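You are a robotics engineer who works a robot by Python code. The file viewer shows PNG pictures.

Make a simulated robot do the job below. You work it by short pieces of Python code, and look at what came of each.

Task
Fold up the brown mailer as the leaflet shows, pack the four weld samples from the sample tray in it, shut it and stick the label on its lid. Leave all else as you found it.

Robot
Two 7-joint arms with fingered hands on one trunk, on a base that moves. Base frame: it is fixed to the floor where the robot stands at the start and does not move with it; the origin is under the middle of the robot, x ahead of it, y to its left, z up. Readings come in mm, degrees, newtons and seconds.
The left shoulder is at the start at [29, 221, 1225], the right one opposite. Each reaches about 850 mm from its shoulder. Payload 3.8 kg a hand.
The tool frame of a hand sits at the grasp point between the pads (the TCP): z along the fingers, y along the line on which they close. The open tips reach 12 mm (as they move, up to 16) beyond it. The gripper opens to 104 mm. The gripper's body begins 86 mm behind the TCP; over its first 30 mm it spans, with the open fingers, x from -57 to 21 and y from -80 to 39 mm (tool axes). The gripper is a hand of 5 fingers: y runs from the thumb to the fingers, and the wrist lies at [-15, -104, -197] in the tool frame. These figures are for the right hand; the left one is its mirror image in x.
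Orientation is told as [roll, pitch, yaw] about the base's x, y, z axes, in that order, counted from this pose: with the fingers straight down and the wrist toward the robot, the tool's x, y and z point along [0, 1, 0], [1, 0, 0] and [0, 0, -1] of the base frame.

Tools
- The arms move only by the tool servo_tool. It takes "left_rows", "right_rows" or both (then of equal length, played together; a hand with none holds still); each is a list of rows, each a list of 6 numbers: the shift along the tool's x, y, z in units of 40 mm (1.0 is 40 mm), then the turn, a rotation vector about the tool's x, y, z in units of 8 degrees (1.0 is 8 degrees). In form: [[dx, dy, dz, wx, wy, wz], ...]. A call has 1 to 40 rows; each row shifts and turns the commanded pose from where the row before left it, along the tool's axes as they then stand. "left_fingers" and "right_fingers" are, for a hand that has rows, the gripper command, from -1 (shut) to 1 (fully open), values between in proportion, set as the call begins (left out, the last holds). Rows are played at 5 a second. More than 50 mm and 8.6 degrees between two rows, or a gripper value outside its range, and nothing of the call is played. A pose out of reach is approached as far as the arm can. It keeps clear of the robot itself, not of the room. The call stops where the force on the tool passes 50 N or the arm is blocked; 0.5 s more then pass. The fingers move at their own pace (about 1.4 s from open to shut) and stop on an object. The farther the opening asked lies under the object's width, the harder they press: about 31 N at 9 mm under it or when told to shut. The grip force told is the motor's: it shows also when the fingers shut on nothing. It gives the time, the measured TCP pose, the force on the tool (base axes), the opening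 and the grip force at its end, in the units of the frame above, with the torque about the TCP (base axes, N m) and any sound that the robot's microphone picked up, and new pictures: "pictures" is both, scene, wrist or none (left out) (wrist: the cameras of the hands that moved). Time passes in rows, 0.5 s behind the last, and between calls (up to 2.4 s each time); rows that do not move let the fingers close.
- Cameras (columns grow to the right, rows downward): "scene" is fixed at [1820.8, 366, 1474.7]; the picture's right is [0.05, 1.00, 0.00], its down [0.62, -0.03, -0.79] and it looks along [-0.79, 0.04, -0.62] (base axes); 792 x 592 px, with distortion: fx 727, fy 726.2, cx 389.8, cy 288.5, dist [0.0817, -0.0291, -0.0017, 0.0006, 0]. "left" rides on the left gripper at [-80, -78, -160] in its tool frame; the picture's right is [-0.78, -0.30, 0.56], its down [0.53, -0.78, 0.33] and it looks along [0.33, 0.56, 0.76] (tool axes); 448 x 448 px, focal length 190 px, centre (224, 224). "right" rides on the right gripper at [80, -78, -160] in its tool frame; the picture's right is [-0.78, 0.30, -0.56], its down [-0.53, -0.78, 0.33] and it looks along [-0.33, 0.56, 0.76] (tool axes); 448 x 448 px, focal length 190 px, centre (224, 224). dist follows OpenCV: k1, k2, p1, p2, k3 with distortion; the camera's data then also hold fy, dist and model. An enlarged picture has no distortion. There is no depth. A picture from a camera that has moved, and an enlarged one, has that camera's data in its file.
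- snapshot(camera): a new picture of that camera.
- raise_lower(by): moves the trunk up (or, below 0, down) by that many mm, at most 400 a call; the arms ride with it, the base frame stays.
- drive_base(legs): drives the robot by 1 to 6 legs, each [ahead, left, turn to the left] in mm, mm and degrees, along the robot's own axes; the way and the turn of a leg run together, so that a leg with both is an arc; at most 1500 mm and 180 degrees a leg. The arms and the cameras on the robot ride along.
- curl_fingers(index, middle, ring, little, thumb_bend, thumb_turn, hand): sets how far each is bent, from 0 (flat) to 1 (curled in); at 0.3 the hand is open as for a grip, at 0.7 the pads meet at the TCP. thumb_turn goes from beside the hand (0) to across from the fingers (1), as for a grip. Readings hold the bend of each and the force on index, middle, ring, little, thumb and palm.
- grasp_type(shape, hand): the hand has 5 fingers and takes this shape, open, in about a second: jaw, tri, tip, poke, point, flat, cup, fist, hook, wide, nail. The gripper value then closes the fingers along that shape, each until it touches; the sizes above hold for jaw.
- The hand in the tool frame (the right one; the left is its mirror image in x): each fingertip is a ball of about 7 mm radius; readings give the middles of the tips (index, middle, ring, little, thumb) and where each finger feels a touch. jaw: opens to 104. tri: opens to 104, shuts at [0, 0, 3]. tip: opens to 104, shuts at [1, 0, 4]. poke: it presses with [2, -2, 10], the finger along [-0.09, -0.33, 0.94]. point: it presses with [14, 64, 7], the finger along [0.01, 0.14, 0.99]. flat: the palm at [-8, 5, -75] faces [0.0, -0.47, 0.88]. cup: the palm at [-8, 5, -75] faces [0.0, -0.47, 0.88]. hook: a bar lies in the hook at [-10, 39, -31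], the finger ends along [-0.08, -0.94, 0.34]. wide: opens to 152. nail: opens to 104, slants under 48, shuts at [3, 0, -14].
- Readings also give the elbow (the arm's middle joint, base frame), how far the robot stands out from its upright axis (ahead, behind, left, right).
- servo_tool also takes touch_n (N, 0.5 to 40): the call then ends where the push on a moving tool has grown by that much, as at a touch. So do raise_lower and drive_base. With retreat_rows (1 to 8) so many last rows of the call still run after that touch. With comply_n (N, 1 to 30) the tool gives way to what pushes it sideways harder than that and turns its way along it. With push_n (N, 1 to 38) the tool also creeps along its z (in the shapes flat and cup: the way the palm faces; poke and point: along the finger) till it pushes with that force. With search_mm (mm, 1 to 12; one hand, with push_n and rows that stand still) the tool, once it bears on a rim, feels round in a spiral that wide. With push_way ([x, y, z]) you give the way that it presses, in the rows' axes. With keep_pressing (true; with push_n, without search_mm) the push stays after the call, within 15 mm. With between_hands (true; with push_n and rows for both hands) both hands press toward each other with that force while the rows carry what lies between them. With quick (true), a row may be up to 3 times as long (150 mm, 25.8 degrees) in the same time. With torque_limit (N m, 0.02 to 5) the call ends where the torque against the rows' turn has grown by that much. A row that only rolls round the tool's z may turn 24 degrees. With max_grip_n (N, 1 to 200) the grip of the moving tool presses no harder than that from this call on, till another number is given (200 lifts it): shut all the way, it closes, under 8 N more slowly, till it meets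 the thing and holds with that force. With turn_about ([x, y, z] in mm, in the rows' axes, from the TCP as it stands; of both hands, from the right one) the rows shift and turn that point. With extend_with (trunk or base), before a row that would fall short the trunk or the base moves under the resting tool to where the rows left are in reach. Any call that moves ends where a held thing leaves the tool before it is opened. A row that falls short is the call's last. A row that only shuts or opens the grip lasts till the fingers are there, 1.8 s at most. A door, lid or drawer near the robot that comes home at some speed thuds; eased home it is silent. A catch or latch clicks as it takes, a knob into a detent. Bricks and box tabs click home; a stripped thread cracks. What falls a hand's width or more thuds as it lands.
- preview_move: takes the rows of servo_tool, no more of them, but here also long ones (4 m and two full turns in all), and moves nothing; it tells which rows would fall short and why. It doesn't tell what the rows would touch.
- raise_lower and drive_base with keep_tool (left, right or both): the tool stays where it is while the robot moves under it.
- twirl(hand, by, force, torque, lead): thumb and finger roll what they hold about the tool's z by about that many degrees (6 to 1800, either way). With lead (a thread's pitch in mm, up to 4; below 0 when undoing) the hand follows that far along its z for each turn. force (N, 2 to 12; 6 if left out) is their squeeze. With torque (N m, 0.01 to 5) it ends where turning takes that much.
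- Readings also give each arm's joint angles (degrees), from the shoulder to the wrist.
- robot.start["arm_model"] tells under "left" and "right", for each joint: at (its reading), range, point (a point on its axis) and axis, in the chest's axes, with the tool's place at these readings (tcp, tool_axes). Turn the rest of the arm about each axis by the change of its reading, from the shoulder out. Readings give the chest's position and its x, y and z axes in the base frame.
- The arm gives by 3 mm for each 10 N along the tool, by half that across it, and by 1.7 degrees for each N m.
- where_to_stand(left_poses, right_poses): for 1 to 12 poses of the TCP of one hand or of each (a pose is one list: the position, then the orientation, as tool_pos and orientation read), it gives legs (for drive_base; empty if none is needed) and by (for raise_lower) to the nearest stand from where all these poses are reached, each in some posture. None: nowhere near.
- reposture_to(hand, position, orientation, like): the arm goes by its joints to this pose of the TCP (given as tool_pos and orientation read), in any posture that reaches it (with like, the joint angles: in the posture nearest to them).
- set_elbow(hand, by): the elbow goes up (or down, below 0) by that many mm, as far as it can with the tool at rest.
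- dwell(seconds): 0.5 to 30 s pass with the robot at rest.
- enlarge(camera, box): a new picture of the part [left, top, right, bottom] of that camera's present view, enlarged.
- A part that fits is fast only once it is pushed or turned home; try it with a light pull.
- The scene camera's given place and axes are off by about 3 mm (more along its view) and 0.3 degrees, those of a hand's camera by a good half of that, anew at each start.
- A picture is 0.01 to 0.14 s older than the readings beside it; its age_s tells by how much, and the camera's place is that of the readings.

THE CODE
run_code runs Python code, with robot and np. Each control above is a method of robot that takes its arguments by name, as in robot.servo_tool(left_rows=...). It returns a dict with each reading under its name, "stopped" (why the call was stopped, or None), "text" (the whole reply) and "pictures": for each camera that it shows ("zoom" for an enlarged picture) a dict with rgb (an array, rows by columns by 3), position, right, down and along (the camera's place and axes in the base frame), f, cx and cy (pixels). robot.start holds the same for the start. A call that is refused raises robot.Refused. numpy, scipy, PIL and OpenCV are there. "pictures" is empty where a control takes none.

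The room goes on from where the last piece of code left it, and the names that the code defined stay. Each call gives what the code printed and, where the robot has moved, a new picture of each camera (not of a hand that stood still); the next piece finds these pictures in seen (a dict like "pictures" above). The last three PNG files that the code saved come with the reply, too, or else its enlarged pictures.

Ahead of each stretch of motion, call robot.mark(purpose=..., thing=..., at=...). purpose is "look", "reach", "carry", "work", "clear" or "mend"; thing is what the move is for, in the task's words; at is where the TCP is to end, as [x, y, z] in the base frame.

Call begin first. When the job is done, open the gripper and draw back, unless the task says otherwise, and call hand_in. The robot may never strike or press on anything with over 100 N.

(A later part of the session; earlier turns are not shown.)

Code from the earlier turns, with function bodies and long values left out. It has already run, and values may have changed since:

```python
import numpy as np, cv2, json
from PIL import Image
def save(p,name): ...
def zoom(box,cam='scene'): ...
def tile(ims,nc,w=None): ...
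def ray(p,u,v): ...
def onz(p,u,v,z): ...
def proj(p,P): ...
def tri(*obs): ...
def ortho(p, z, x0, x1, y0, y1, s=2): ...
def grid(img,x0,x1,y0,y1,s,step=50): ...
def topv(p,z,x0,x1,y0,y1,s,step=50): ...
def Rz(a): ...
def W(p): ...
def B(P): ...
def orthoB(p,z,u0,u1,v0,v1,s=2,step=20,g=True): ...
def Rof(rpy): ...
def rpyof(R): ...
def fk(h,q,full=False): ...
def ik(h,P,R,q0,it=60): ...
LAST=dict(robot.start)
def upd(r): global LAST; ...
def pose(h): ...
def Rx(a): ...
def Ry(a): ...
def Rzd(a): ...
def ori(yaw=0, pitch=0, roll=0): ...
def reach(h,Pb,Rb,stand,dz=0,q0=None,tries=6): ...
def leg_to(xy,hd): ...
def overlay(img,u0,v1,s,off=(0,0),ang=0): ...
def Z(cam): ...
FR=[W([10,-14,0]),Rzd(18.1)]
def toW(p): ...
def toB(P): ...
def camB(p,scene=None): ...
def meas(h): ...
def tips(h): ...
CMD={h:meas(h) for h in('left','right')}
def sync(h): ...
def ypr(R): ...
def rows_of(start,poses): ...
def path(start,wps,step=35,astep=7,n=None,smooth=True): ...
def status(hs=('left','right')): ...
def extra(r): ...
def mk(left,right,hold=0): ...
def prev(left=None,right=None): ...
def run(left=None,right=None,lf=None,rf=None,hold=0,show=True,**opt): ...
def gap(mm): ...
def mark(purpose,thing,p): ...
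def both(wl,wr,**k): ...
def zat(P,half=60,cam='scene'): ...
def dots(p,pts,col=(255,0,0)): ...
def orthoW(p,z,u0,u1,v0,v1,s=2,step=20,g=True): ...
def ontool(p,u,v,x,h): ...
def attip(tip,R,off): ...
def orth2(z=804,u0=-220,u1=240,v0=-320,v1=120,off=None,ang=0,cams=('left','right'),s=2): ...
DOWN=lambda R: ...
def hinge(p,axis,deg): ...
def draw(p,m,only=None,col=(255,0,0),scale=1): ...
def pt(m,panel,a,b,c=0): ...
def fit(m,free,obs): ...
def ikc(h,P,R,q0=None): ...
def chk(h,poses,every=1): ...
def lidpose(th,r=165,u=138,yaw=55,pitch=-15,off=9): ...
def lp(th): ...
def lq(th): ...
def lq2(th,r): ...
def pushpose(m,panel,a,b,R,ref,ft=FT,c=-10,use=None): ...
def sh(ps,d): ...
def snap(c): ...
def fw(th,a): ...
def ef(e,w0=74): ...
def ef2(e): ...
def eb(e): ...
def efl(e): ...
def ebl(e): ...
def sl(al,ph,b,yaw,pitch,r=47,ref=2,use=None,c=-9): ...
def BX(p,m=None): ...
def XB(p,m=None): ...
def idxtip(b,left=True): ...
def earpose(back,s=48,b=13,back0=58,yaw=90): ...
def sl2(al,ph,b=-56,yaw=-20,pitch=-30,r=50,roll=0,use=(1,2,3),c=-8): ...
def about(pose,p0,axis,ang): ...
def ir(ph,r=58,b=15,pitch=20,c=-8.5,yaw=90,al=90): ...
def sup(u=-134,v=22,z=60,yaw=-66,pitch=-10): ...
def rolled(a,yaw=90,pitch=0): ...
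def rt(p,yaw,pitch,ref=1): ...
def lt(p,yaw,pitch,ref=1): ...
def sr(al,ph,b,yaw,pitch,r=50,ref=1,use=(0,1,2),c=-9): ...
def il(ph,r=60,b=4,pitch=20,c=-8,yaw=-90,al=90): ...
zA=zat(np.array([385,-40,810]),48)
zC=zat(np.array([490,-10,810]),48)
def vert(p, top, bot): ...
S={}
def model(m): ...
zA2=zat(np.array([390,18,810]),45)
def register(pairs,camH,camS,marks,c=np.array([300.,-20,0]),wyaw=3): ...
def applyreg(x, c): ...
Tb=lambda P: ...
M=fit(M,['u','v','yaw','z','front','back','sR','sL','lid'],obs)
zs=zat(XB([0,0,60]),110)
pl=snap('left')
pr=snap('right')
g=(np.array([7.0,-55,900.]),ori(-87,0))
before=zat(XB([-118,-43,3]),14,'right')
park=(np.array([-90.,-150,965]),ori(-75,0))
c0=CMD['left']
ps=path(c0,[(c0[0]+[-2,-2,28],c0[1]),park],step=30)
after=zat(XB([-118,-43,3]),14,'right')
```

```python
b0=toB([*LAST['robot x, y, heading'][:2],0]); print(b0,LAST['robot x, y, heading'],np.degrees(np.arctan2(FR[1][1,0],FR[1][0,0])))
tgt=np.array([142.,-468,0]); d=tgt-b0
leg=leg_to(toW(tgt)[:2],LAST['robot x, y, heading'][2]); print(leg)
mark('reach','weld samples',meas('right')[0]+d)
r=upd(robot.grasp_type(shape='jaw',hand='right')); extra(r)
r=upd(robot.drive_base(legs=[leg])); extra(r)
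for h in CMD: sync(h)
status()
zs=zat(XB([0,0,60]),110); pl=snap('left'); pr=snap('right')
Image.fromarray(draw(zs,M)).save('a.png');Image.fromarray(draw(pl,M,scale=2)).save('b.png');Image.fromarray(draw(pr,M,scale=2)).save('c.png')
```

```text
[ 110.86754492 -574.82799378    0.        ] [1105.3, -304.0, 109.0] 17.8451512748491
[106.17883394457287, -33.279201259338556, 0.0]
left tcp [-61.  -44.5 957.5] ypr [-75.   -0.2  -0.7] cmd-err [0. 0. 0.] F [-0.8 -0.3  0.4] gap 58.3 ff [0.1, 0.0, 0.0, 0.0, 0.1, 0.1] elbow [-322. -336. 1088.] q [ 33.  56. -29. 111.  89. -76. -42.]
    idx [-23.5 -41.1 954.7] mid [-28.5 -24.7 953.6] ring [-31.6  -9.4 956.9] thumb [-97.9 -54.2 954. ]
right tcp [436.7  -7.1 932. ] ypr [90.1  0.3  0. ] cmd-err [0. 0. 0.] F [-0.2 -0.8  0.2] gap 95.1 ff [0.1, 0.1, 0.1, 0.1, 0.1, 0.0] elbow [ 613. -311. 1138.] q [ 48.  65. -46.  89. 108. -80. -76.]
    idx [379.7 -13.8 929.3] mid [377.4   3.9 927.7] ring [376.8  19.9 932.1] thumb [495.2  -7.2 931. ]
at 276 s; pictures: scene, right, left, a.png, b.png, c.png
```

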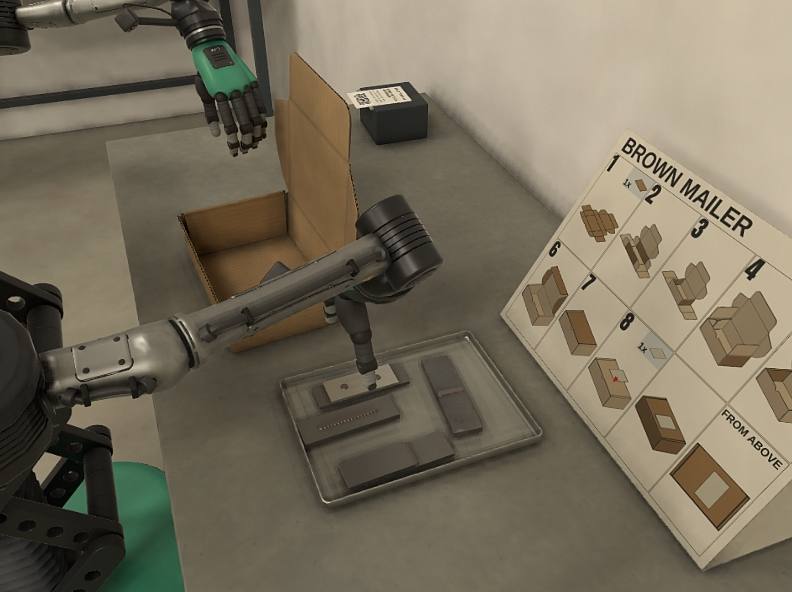

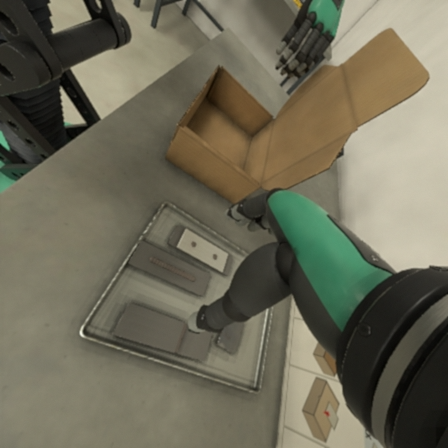

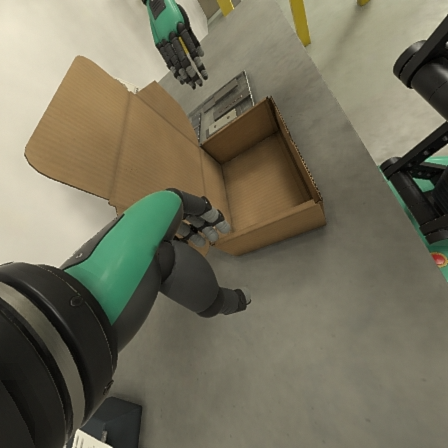

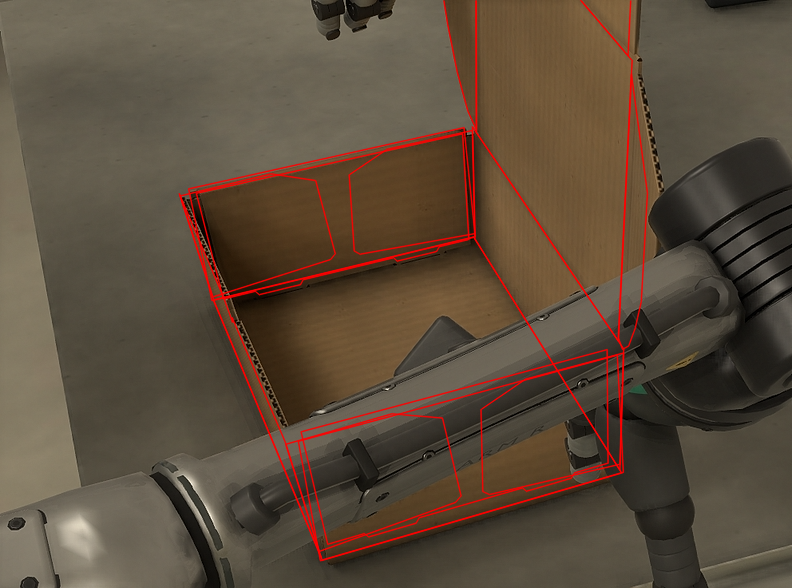

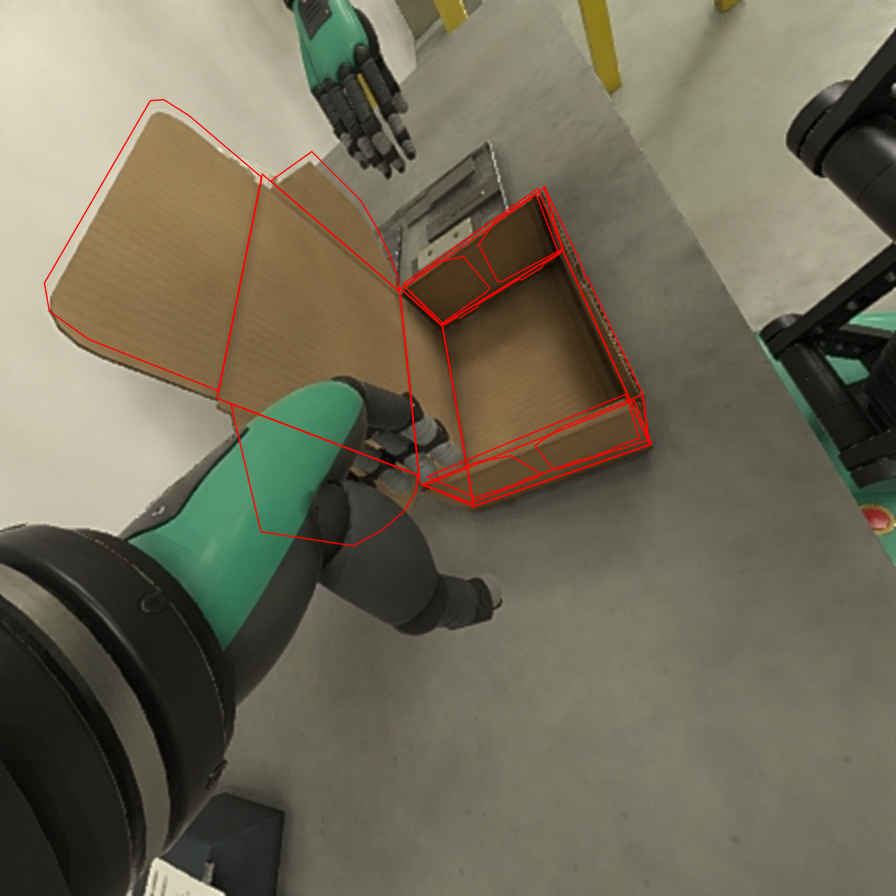

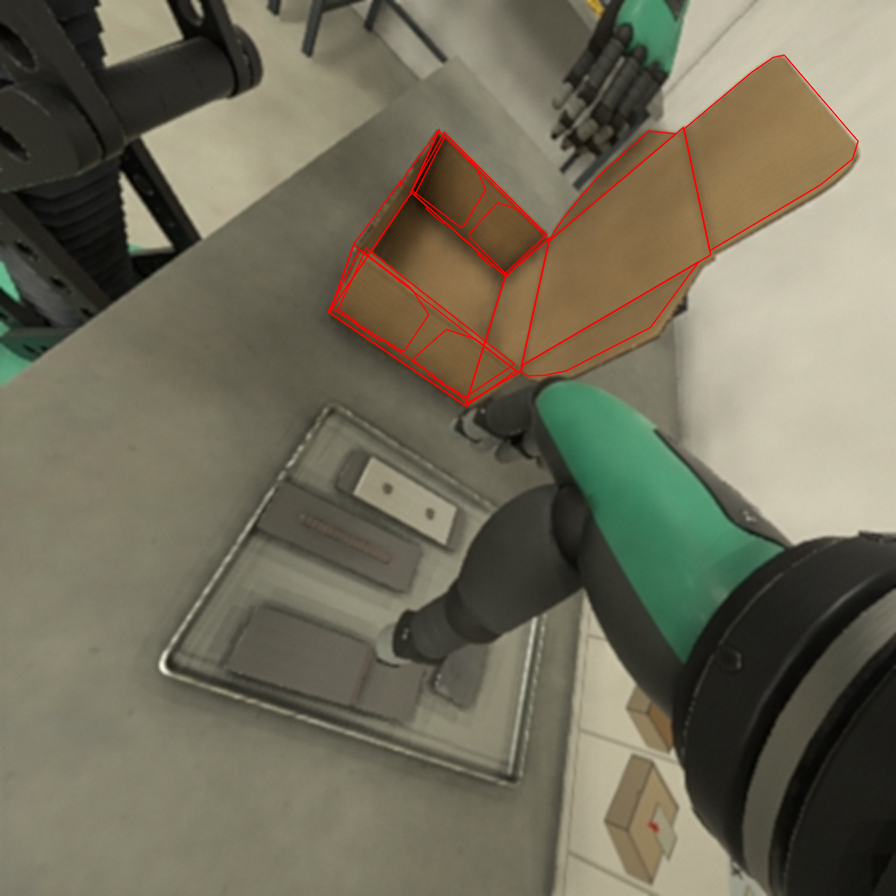

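```python
rA=zat(np.array([410,0,812]),62,'right'); rC=zat(np.array([515,10,812]),66,'right')
def up(p,k=2): return cv2.resize(p['rgb'],None,fx=k,fy=k,interpolation=cv2.INTER_CUBIC)
def ov(p,k=2):
    im=up(p,k)
    for key,V in S.items():
        uv=(proj(p,np.array(V))+0.5)*k-0.5; cv2.polylines(im,[np.round(uv*16).astype(np.int32)],True,(255,0,0),1,cv2.LINE_AA,4)
    return im
Image.fromarray(ov(rA)).save('a.png'); Image.fromarray(ov(rC)).save('b.png')
zc=zat(np.array([535,10,810]),40); save(zc,'c.png')
```

```text
at 279 s; pictures: a.png, b.png, c.png
```

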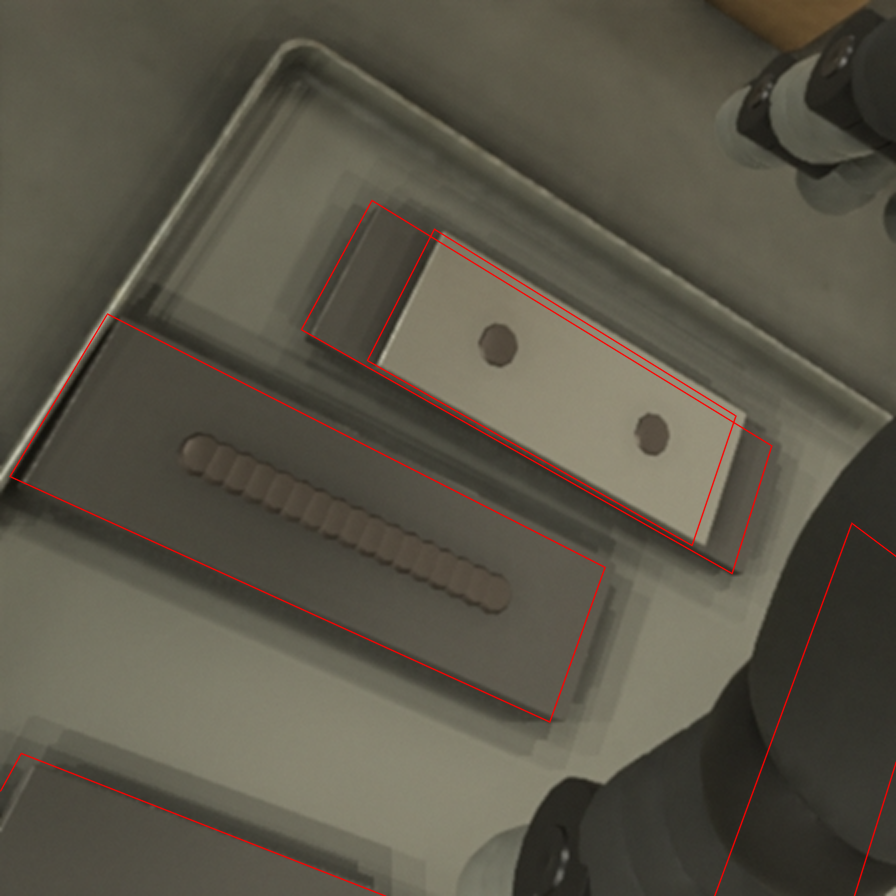

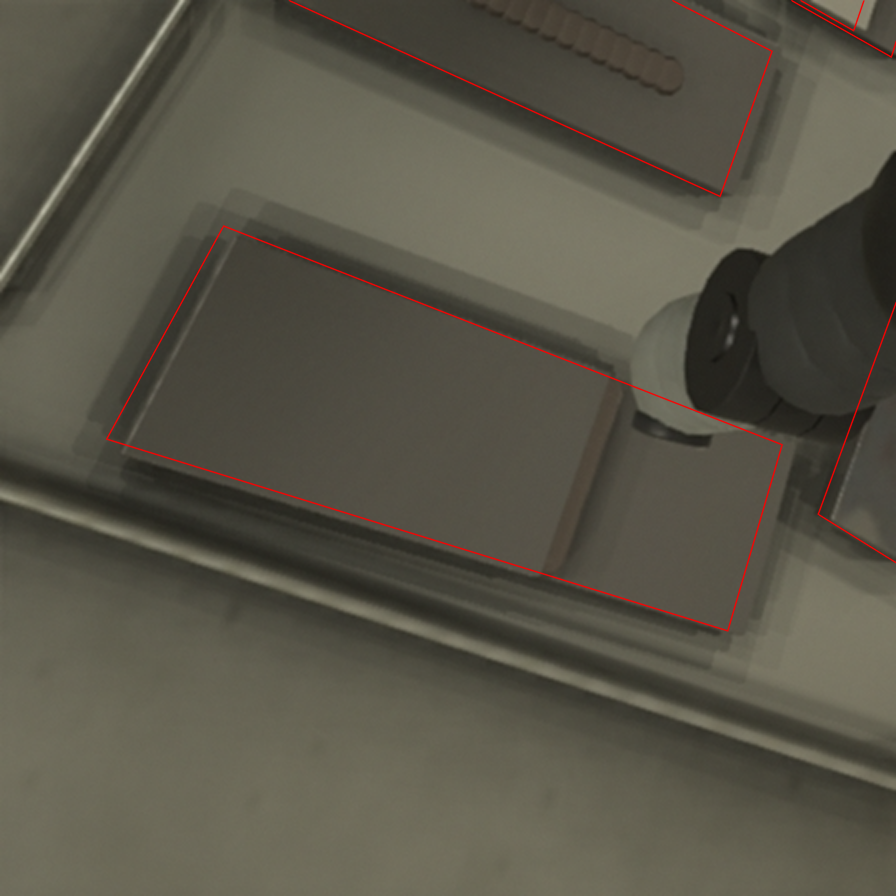

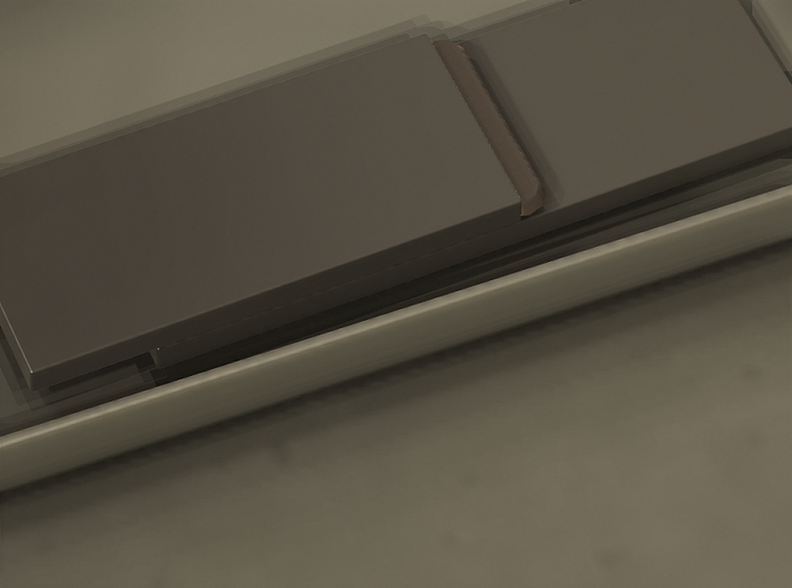

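```python
h=lambda p:((p[0]+0.5)/2-0.5,(p[1]+0.5)/2-0.5)
pairs=[(h((443,233)),(142,263)),(h((378,363)),(201,388)),(h((705,545)),(639,262)),(h((746,415)),(571,143)),(h((499,344)),(283,288)),(h((652,433)),(497,228)),(h((203,452)),(131,551)),(h((492,591)),(487,440))]
def tri2(c1,p1,c2,p2):
    o1,d1=ray(c1,*p1); o2,d2=ray(c2,*p2); A=np.c_[d1,-d2]; t=np.linalg.lstsq(A,o2-o1,rcond=None)[0]
    a,b=o1+t[0]*d1,o2+t[1]*d2; return ((a+b)/2).round(1),(b-a).round(1)
for a,b in pairs: print(tri2(rA,a,zA2,b))
print('C',tri2(rC,h((238,234)),zC,(215,364)),tri2(rC,h((124,452)),zC,(282,512)))
print('tray corner',tri2(rA,h((295,42)),zA,(178,197)))
for z in (812,815,818): print(z,'rim by hand cam',onz(rC,*h((330,590)),z).round(1),'by scene',onz(zc,400,312,z).round(1),'foot',onz(zc,410,357,802).round(1))
z3=zat(tips('right')[4],16); u,v=proj(z3,tips('right')[4])[0]; im=z3['rgb'].copy(); cv2.circle(im,(int(u),int(v)),3,(255,0,0),-1); Image.fromarray(im).save('a.png'); print(u,v)
z4=zat(tips('left')[0],16); u,v=proj(z4,tips('left')[0])[0]; im=z4['rgb'].copy(); cv2.circle(im,(int(u),int(v)),3,(255,0,0),-1); Image.fromarray(im).save('b.png'); print(u,v)
```

```text
(array([366.8, -25.4, 813.7]), array([-0.1, -2.2, -0.4]))
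(array([401.7, -24.7, 813.2]), array([-0.1, -2. , -0.4]))
(array([401.6,  64.1, 814.9]), array([ 0.8, -2.4, -1.6]))
(array([366.6,  63.4, 815.4]), array([ 0.8, -2.1, -1.6]))
(array([384.3,  -2.5, 815.2]), array([ 0.1, -2.1, -0.7]))
(array([383.8,  41.3, 815.2]), array([ 0.5, -1.8, -1. ]))
(array([435.8, -48.2, 813.6]), array([-0.4, -3.3, -0.4]))
(array([433.5,  20.3, 813.3]), array([ 0.1, -1. , -0.4]))
C (array([495.8, -46.6, 815.3]), array([-0.3, -3.1, -0.4])) (array([531.5, -45.5, 816.1]), array([-0.3, -3.6, -0.6]))
tray corner (array([347.1, -74.7, 816.5]), array([-0.2, -0.6,  0.1]))
812 rim by hand cam [5.407e+02 3.000e-01 8.120e+02] by scene [538.4   8.5 812. ] foot [539.5   9.7 802. ]
815 rim by hand cam [ 5.404e+02 -6.000e-01  8.150e+02] by scene [540.5   7.6 815. ] foot [539.5   9.7 802. ]
818 rim by hand cam [540.2  -1.5 818. ] by scene [542.6   6.7 818. ] foot [539.5   9.7 802. ]
402.4708773236884 297.43912368350266
401.5476503354489 295.9510106750213
at 282 s; pictures: a.png, b.png
```

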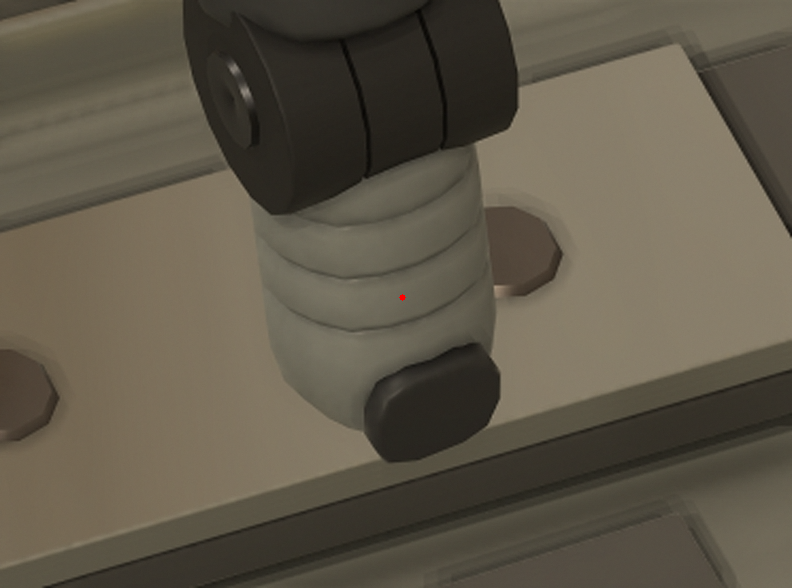

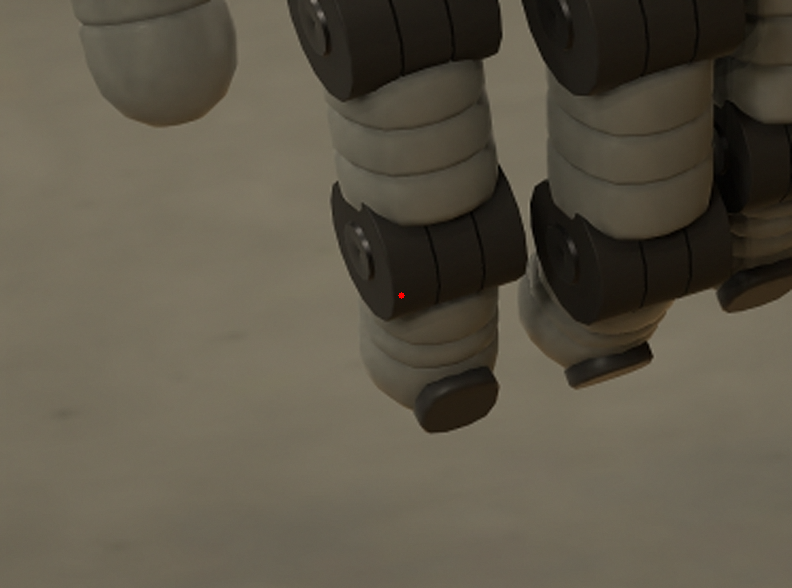

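```python
M.update(u=130,v=-46.5,yaw=3.4)
g=(XB([122,-10,98]),ori(M['yaw']+90,0))
ps=path(CMD['right'],[(XB([175,-12,122]),ori(M['yaw']+88,0)),g],step=32)
prev(right=ps)
mark('work','mailer right inner wall tabs',g[0]-[0,0,8])
r=run(right=ps,rf=-1,max_grip_n=15)
pr=snap('right'); Image.fromarray(draw(pr,M,scale=2)).save('a.png'); pl=snap('left'); Image.fromarray(draw(pl,M,scale=2)).save('b.png')
print([BX(t).round(1).tolist() for t in tips('right')])
```

```text
every row is in reach
right fingertips at the last pose, as now bent (base frame): [[1027.0, 215.0, 898.0], [1019.0, 230.0, 897.0], [1013.0, 245.0, 901.0], [1010.0, 261.0, 921.0], [1133.0, 263.0, 900.0]]
  >> None | right joints allow a turn about the tool's z of: [130.0, -140.0]
right tcp [253.7 -48.7 900.5] ypr [93.3 -0.1  0. ] cmd-err [ 1.3  0.6 -0.5] F [ 0.5 -0.5  0.3] gap 66.5 ff [0.0, 0.0, 0.0, 0.1, 0.0, 0.0] elbow [ 572. -277. 1093.] q [ 47.  52. -55. 106.  92. -69. -52.]
    idx [199.  -57.7 896.5] mid [218.7 -40.  896.8] ring [218.5 -23.8 899.8] thumb [287.  -46.5 897.4]
[[68.2, -15.3, 93.5], [88.9, 1.2, 93.8], [89.7, 17.4, 96.8], [66.6, 32.6, 116.6], [156.7, -9.3, 94.4]]
at 286 s; pictures: scene, right, a.png, b.png
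```

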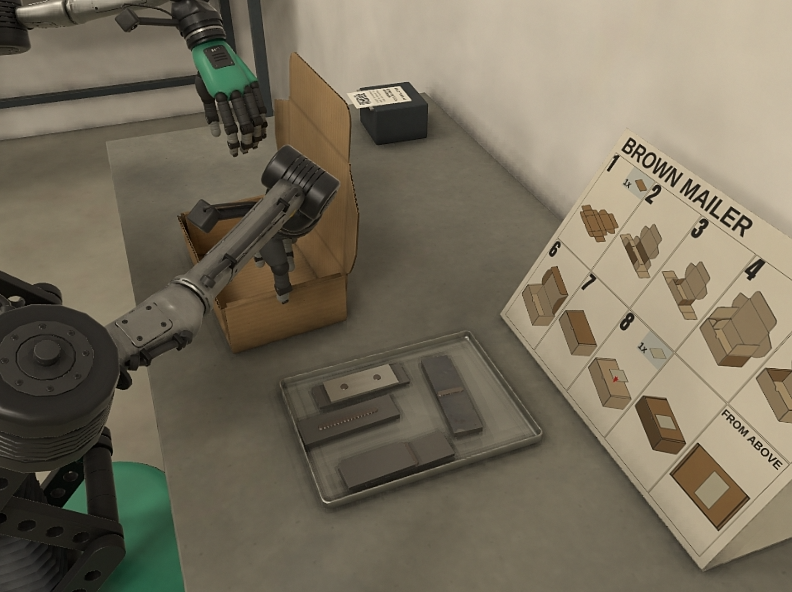

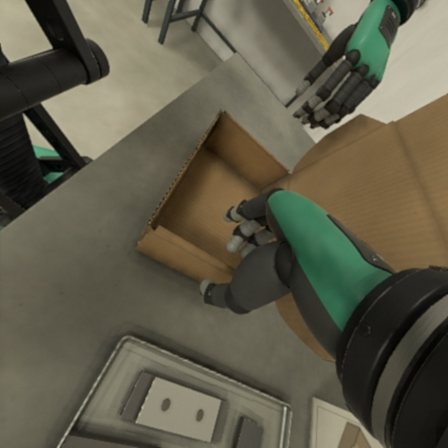

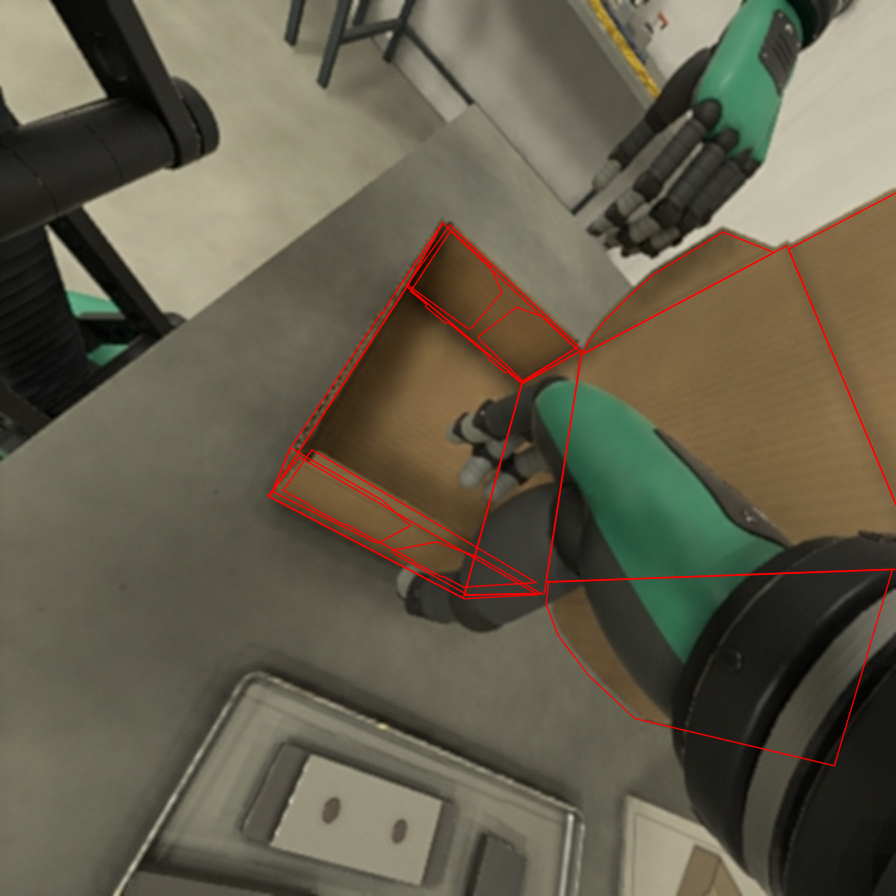

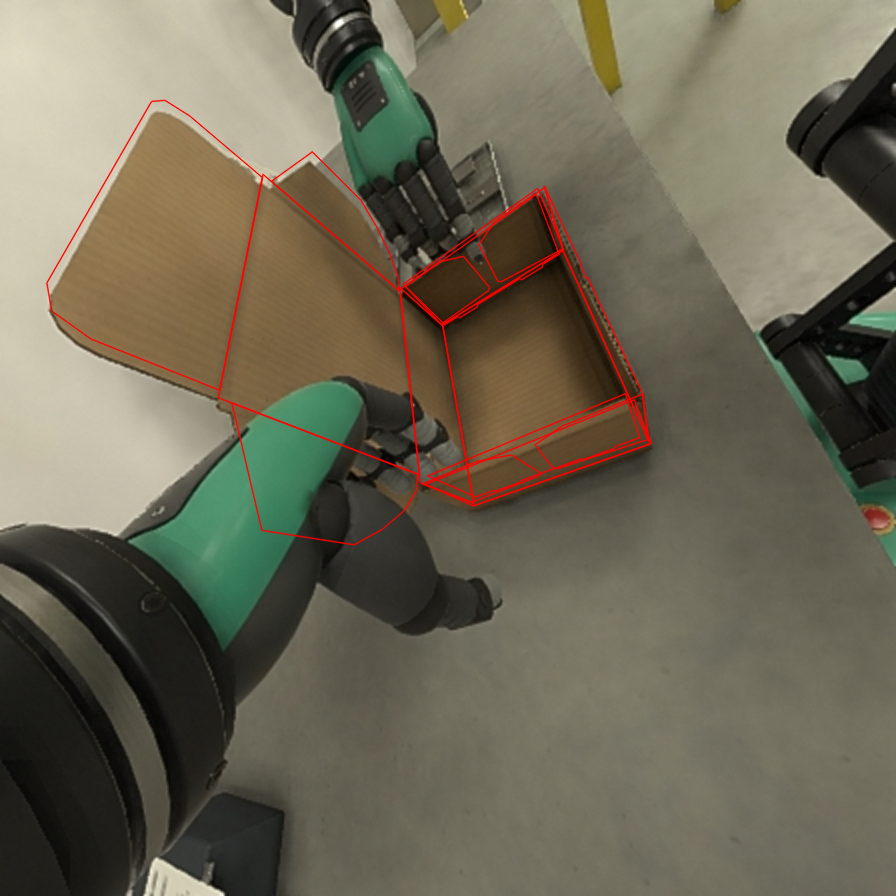

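```python
r=run(right=[g],rf=-1,max_grip_n=15)
print([BX(t).round(1).tolist() for t in tips('right')])
if LAST['right_finger_gap']<6:
    r=run(right=[g],hold=7,push_n=18)
    print([BX(t).round(1).tolist() for t in tips('right')])
```

```text
>> None | left_mean force: [0.24, 0.23, 0.32] | right_mean force: [0.07, -0.21, 0.26] | right joints allow a turn about the tool's z of: [130.0, -140.0]
right tcp [254.1 -48.7 900.6] ypr [93.2 -0.2 -0.1] cmd-err [ 1.7  0.5 -0.4] F [ 0.3 -0.5  0.6] gap 20.8 ff [0.0, 0.0, 0.0, 0.1, 0.0, 0.1] elbow [ 572. -277. 1093.] q [ 47.  52. -55. 106.  92. -69. -53.]
    idx [200.2 -58.5 896.8] mid [250.5 -38.  897. ] ring [236.1 -21.7 899.5] thumb [258.3 -48.  897.8]
[[69.4, -16.1, 93.8], [120.8, 1.4, 94.0], [107.4, 18.5, 96.5], [67.1, 32.7, 116.9], [128.0, -9.1, 94.8]]
at 289 s; pictures: scene, right
```

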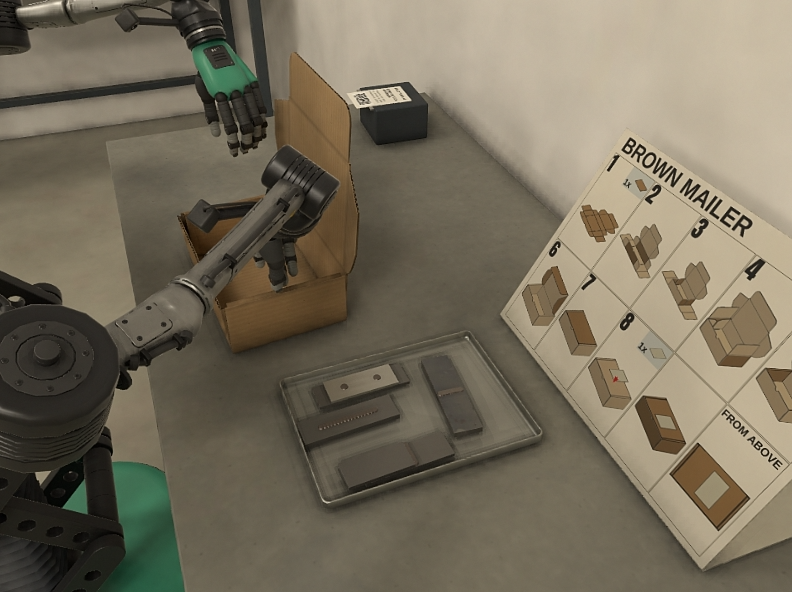

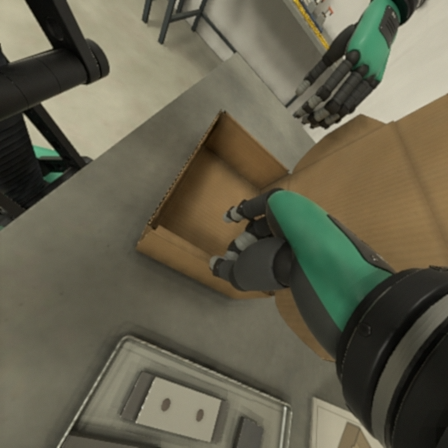

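```python
print(LAST['right_bend'])
r=run(right=[g],hold=8,push_n=18,rf=-1,max_grip_n=200)
print([BX(t).round(1).tolist() for t in tips('right')],LAST['right_bend'])
```

```text
[0.33, 0.71, 0.64, 0.31, 0.77, 1.0]
  >> None | left_mean force: [-0.05, 0.05, 0.05] | right_mean force: [-0.9, -1.11, 12.37] | right_touch: [[5.8, 4.3, 8.3], [-8.1, -0.8, 6.7], [-23.7, 0.5, 6.6], -, [-0.7, -3.1, 7.4]] | right joints allow a turn about the tool's z of: [190.0, -140.0]
right tcp [249.4 -47.2 887.2] ypr [93.4 -0.6 -0.7] cmd-err [0. 0. 0.] F [-0.8 -0.7 16.9] gap 0.0 ff [3.3, 10.8, 2.4, 0.0, 4.2, 0.0] elbow [ 571. -278. 1090.] q [ 46.  51. -55. 104.  91. -67. -54.]
    idx [241.5 -53.9 882.6] mid [250.4 -36.4 886. ] ring [246.  -20.2 887.9] thumb [256.9 -47.4 883.4]
[[110.8, -14.0, 79.6], [120.8, 2.9, 83.0], [117.4, 19.4, 84.9], [114.4, 33.7, 96.5], [126.6, -8.4, 80.4]] [0.67, 0.73, 0.71, 0.71, 0.7, 1.0]
at 293 s; pictures: scene, right
```

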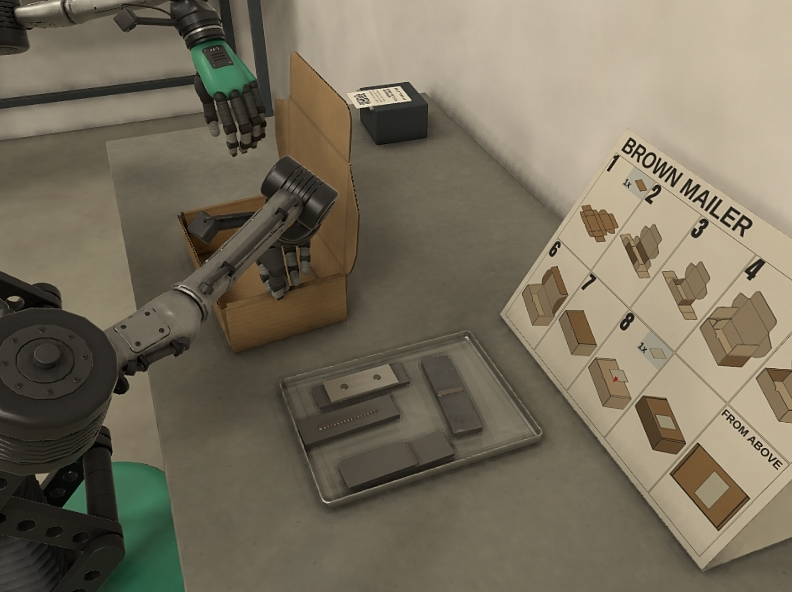

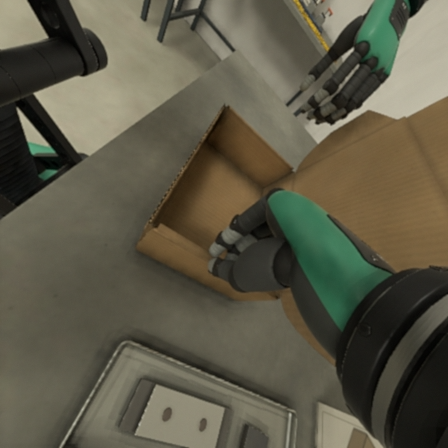

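```python
SP={'A':(np.array([384.2,20.6]),0.4),'B':(np.array([436.3,-13.2]),1.9),'C':(np.array([511.5,19.5]),1.7),'D':(np.array([440.2,119.2]),-5.6)}
c0=CMD['right']
hov=(np.array([437.3,-13.2,866]),ori(91.9,0))
ps=path(c0,[(c0[0]+[4,0,26],c0[1]),(np.array([350.,-28,915]),ori(92,0)),hov],step=34)
mark('reach','weld sample (bead on plate)',hov[0])
r=run(right=ps,rf=gap(42)); sync('right')
def ovs(p,k=2,keys='ABCD',dv=2.3):
    im=up(p,k)
    for key in keys:
        V=np.array(S[key])+[0,dv,0]
        uv=(proj(p,V)+0.5)*k-0.5; cv2.polylines(im,[np.round(uv*16).astype(np.int32)],True,(255,0,0),1,cv2.LINE_AA,4)
    for t in tips('right')[[0,1,2,4]]:
        uv=(proj(p,[t[0],t[1],812])[0]+0.5)*k-0.5; cv2.circle(im,tuple(int(x) for x in uv),3,(0,255,255),-1)
    return im
Image.fromarray(ovs(zat(np.array([430,-13,812]),80,'right'))).save('a.png')
```

```text
>> None | right joints allow a turn about the tool's z of: [220.0, -110.0]
right tcp [441.5 -14.  860.4] ypr [92.1  0.5  0.9] cmd-err [ 4.2 -0.8 -5.6] F [ 0.9 -0.9  0. ] gap 40.7 ff [0.0, 0.0, 0.1, 0.0, 0.0, 0.1] elbow [ 608. -312. 1118.] q [ 43.  62. -49.  83. 106. -76. -83.]
    idx [413.4 -21.4 856. ] mid [414.1  -3.8 856.3] ring [411.3  11.7 859.8] thumb [470.2 -13.2 857.8]
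at 296 s; pictures: scene, right, a.png
```

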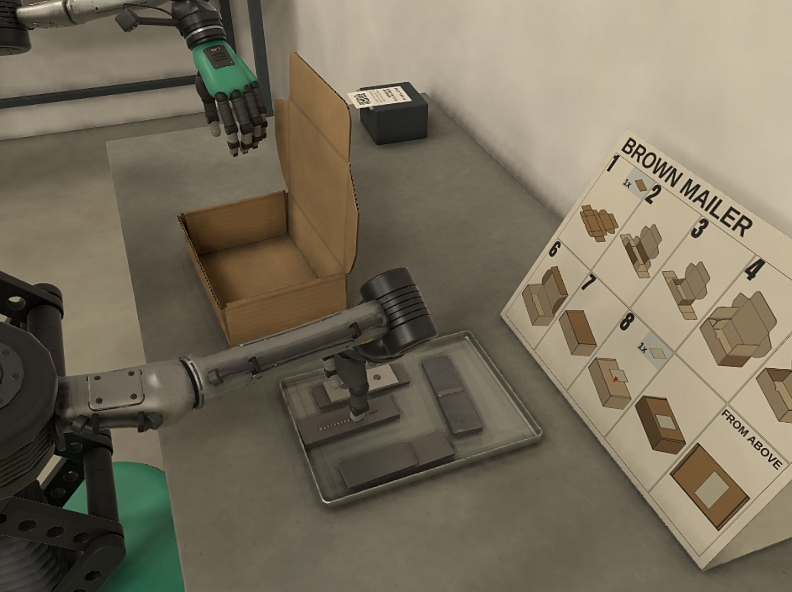

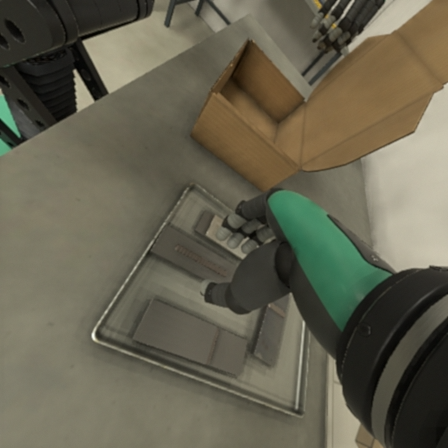

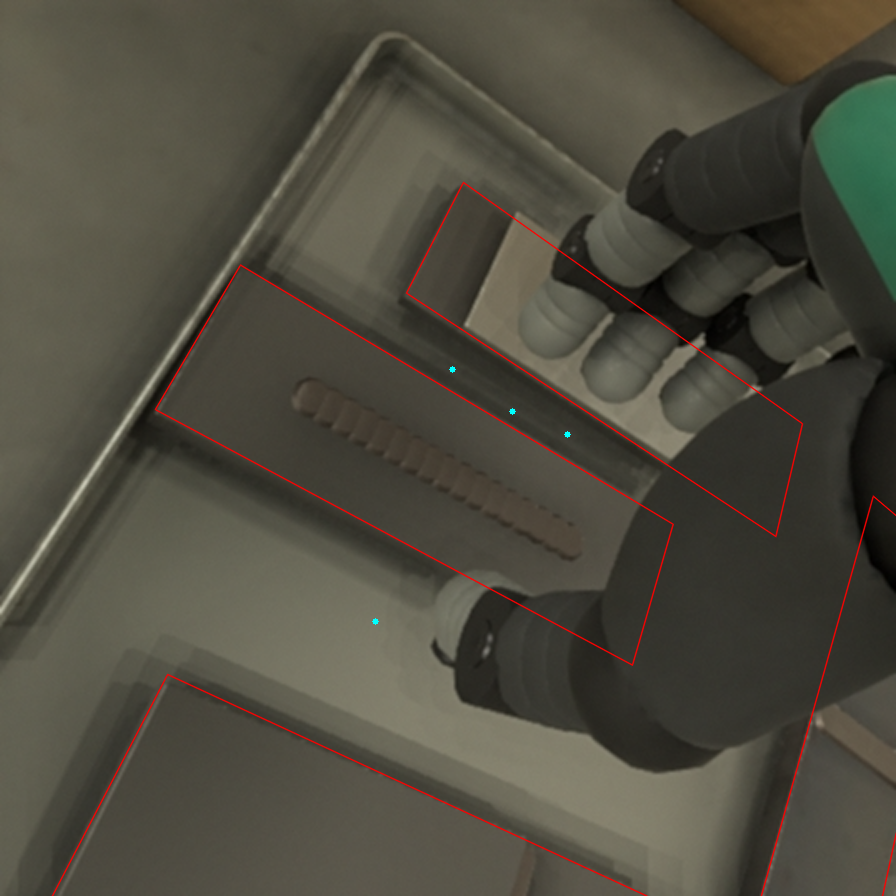

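```python
g=(np.array([438.6,-13.5,823]),ori(91.6,0))
ps=path(CMD['right'],[g],step=14)
mark('reach','weld sample (bead on plate)',g[0]-[0,0,6])
r=run(right=ps,show=False); status(['right'])
r=run(right=[g],hold=2,push_n=4)
print(LAST['right_fingertips'])
Image.fromarray(ovs(zat(np.array([430,-13,812]),70,'right'))).save('a.png'); save(zat(np.array([430,-13,812]),36),'b.png')
```

```text
>> None | right joints allow a turn about the tool's z of: [180.0, -110.0]
right tcp [438.  -13.5 821.4] ypr [91.5 -0.1  0. ] cmd-err [-0.6  0.  -1.6] F [ 0.4 -0.2 -1.4] gap 40.7 ff [0.1, 0.0, 0.0, 0.0, 0.0, 0.0] elbow [ 598. -311. 1100.] q [ 40.  59. -49.  80. 105. -72. -87.]
    idx [409.8 -20.5 817.1] mid [410.6  -3.  817.7] ring [408.1  12.5 821.6] thumb [466.6 -13.  818.5]
  >> None | left_mean force: [0.03, -0.25, 0.01] | right_mean force: [-0.17, -0.41, 0.78] | right_touch: [[6.1, 23.2, 6.2], [-12.0, 31.1, 5.6], -, -, -] | right joints allow a turn about the tool's z of: [230.0, -110.0]
right tcp [437.7 -13.4 818.7] ypr [91.5 -0.2  0. ] cmd-err [0. 0. 0.] F [-1.2 -0.9  1.2] gap 41.7 ff [0.7, 1.6, 0.0, 0.0, 0.1, 0.1] elbow [ 595. -311. 1102.] q [ 40.  59. -49.  79. 105. -72. -88.]
    idx [409.5 -20.4 814.5] mid [408.9  -3.1 814.5] ring [407.8  12.6 818.9] thumb [466.3 -12.9 815.7]
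[[6.3, 28.4, 4.3], [-11.0, 28.6, 4.3], [-26.7, 29.3, -0.1], [-43.5, 30.9, -12.7], [0.2, -28.6, 2.9]]
at 298 s; pictures: scene, right, a.png, b.png
```

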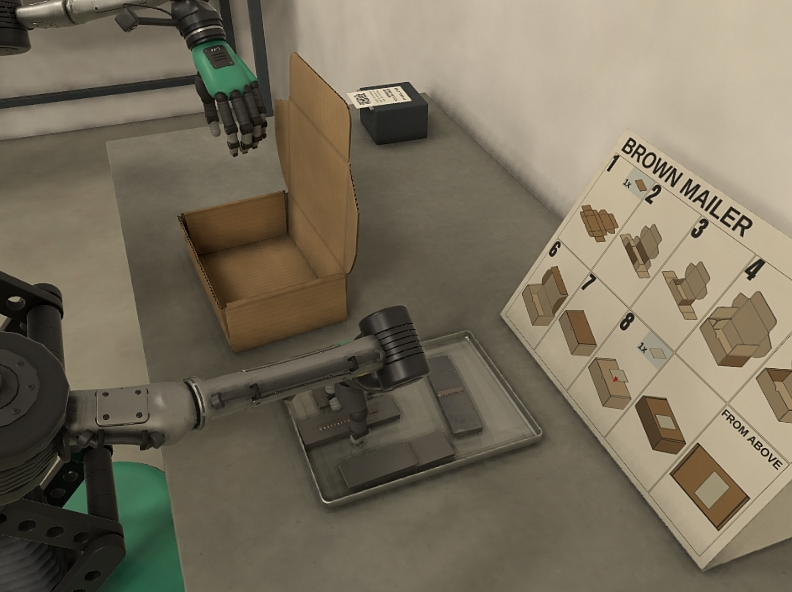

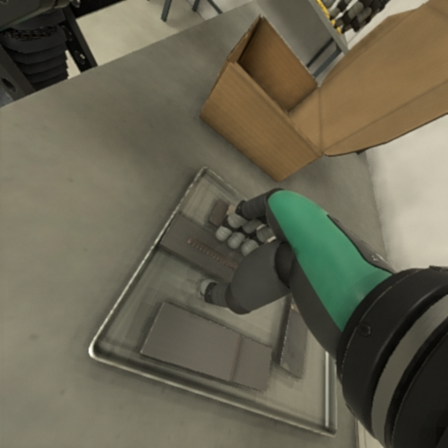

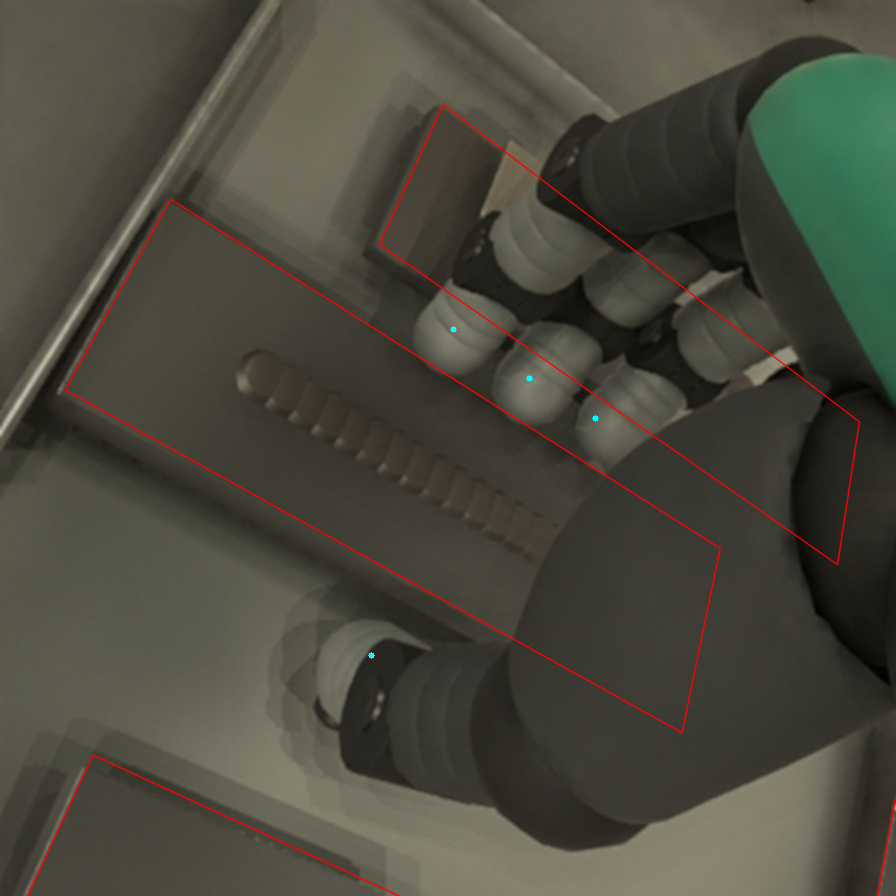

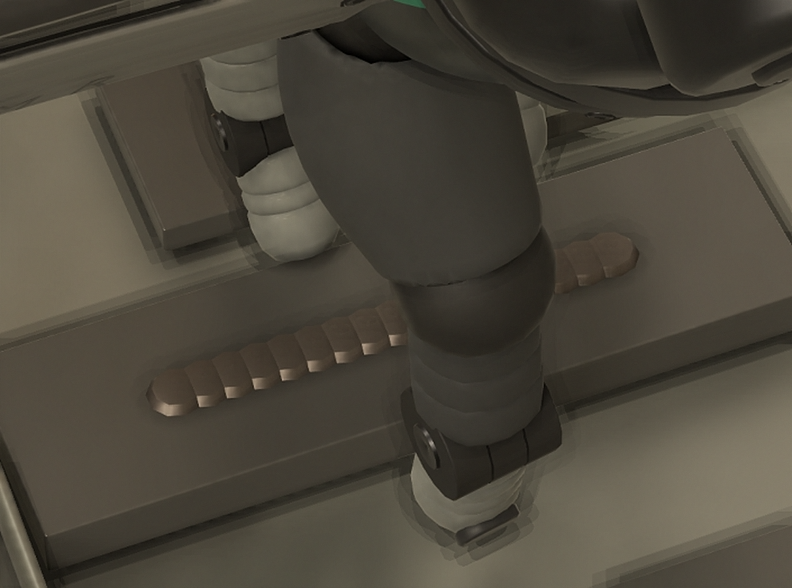

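```python
g=CMD['right']
r=run(right=[g],hold=5,push_n=5)
print(LAST['right_fingertips'])
```

```text
>> None | left_mean force: [-0.05, -0.03, -0.24] | right_mean force: [0.03, 0.43, 3.49] | right_touch: [-, [-10.9, 34.9, 3.8], -, -, [4.8, -32.3, 12.1]] | right joints allow a turn about the tool's z of: [50.0, -110.0]
right tcp [438.7 -13.2 816.6] ypr [91.5 -0.3 -0.1] cmd-err [0. 0. 0.] F [ 1.3 -1.6  4.2] gap 41.7 ff [0.1, 3.6, 0.1, 0.0, 1.1, 0.0] elbow [ 597. -307. 1099.] q [ 39.  58. -49.  79. 105. -72. -88.]
    idx [410.4 -20.2 812.4] mid [411.5  -2.8 813.2] ring [408.7  12.8 816.9] thumb [467.2 -12.6 813.5]
[[6.3, 28.4, 4.3], [-11.0, 26.9, 3.6], [-26.7, 29.3, -0.1], [-43.5, 30.9, -12.7], [0.2, -28.6, 2.9]]
at 299 s; pictures: scene
```

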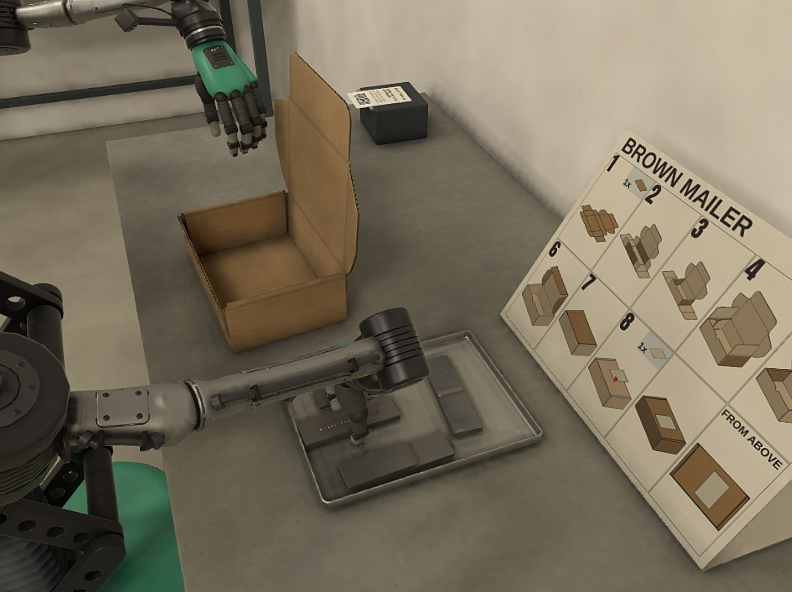

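```python
g=(CMD['right'][0]+[0,0,-1.2],CMD['right'][1])
r=run(right=[g],hold=1,show=False)
r=run(right=[g],rf=-1,hold=4); print(LAST['right_fingertips'],LAST['right_gripper_force'])
ps=[(g[0]+[0,0.5,d],g[1]) for d in (4,10,18,28)]
mark('carry','weld sample (bead on plate)',ps[-1][0])
r=run(right=ps); print(LAST['right_fingertips'],LAST['right_gripper_force'])
save(zat(np.array([430,-13,832]),70,'right'),'a.png'); save(zat(np.array([430,-13,830]),40),'b.png')
```

```text
>> None | right_touch: [-, [-11.0, 36.2, 3.8], -, -, [4.0, -32.7, 12.1]] | right joints allow a turn about the tool's z of: [50.0, -110.0]
  >> None | left_mean force: [-0.1, 0.11, -0.06] | right_mean force: [1.67, 0.24, 6.84] | right_touch: [[6.4, 22.1, 5.8], [-10.9, 17.7, 4.1], [-28.1, 18.9, 4.0], -, [2.2, -21.1, 7.2]] | right joints allow a turn about the tool's z of: [50.0, -110.0]
right tcp [437.7 -11.5 816.3] ypr [91.4  0.2 -0.3] cmd-err [-0.9  1.7  0.9] F [ 2.3 -0.6  8.7] gap 33.3 ff [5.6, 1.8, 1.5, 0.1, 11.8, 0.0] elbow [ 597. -307. 1099.] q [ 39.  58. -49.  79. 104. -72. -88.]
    idx [414.3 -18.4 811.7] mid [413.6  -1.  813. ] ring [414.7  15.6 816.1] thumb [460.3 -10.8 813.4]
[[6.4, 23.6, 4.5], [-11.0, 23.9, 3.3], [-27.6, 22.4, 0.3], [-41.3, 22.3, -13.0], [-0.1, -22.6, 3.0]] 12.2
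  >> stopped in row 4 (right hand): the held thing left the tool; the commanded pose is now the measured one | right joints allow a turn about the tool's z of: [220.0, -110.0] | stopped in row 4 (right hand): the held thing left the tool; the commanded pose is now the measured one
right tcp [437.6 -12.4 841.6] ypr [91.4  0.1 -0.1] cmd-err [0. 0. 0.] F [ 0.1 -0.1 -0.1] gap 8.6 ff [0.1, 0.0, 0.0, 0.0, 0.1, 0.1] elbow [ 604. -311. 1110.] q [ 40.  61. -48.  82. 105. -74. -85.]
    idx [425.9 -18.7 837.6] mid [424.3  -1.7 837.8] ring [424.4  15.  841.3] thumb [446.9 -12.6 838.3]
[[6.0, 11.9, 4.0], [-11.0, 13.1, 3.8], [-27.7, 12.6, 0.3], [-41.9, 12.9, -11.9], [0.4, -9.2, 3.3]] 0.0
at 303 s; pictures: scene, right, a.png, b.png
```

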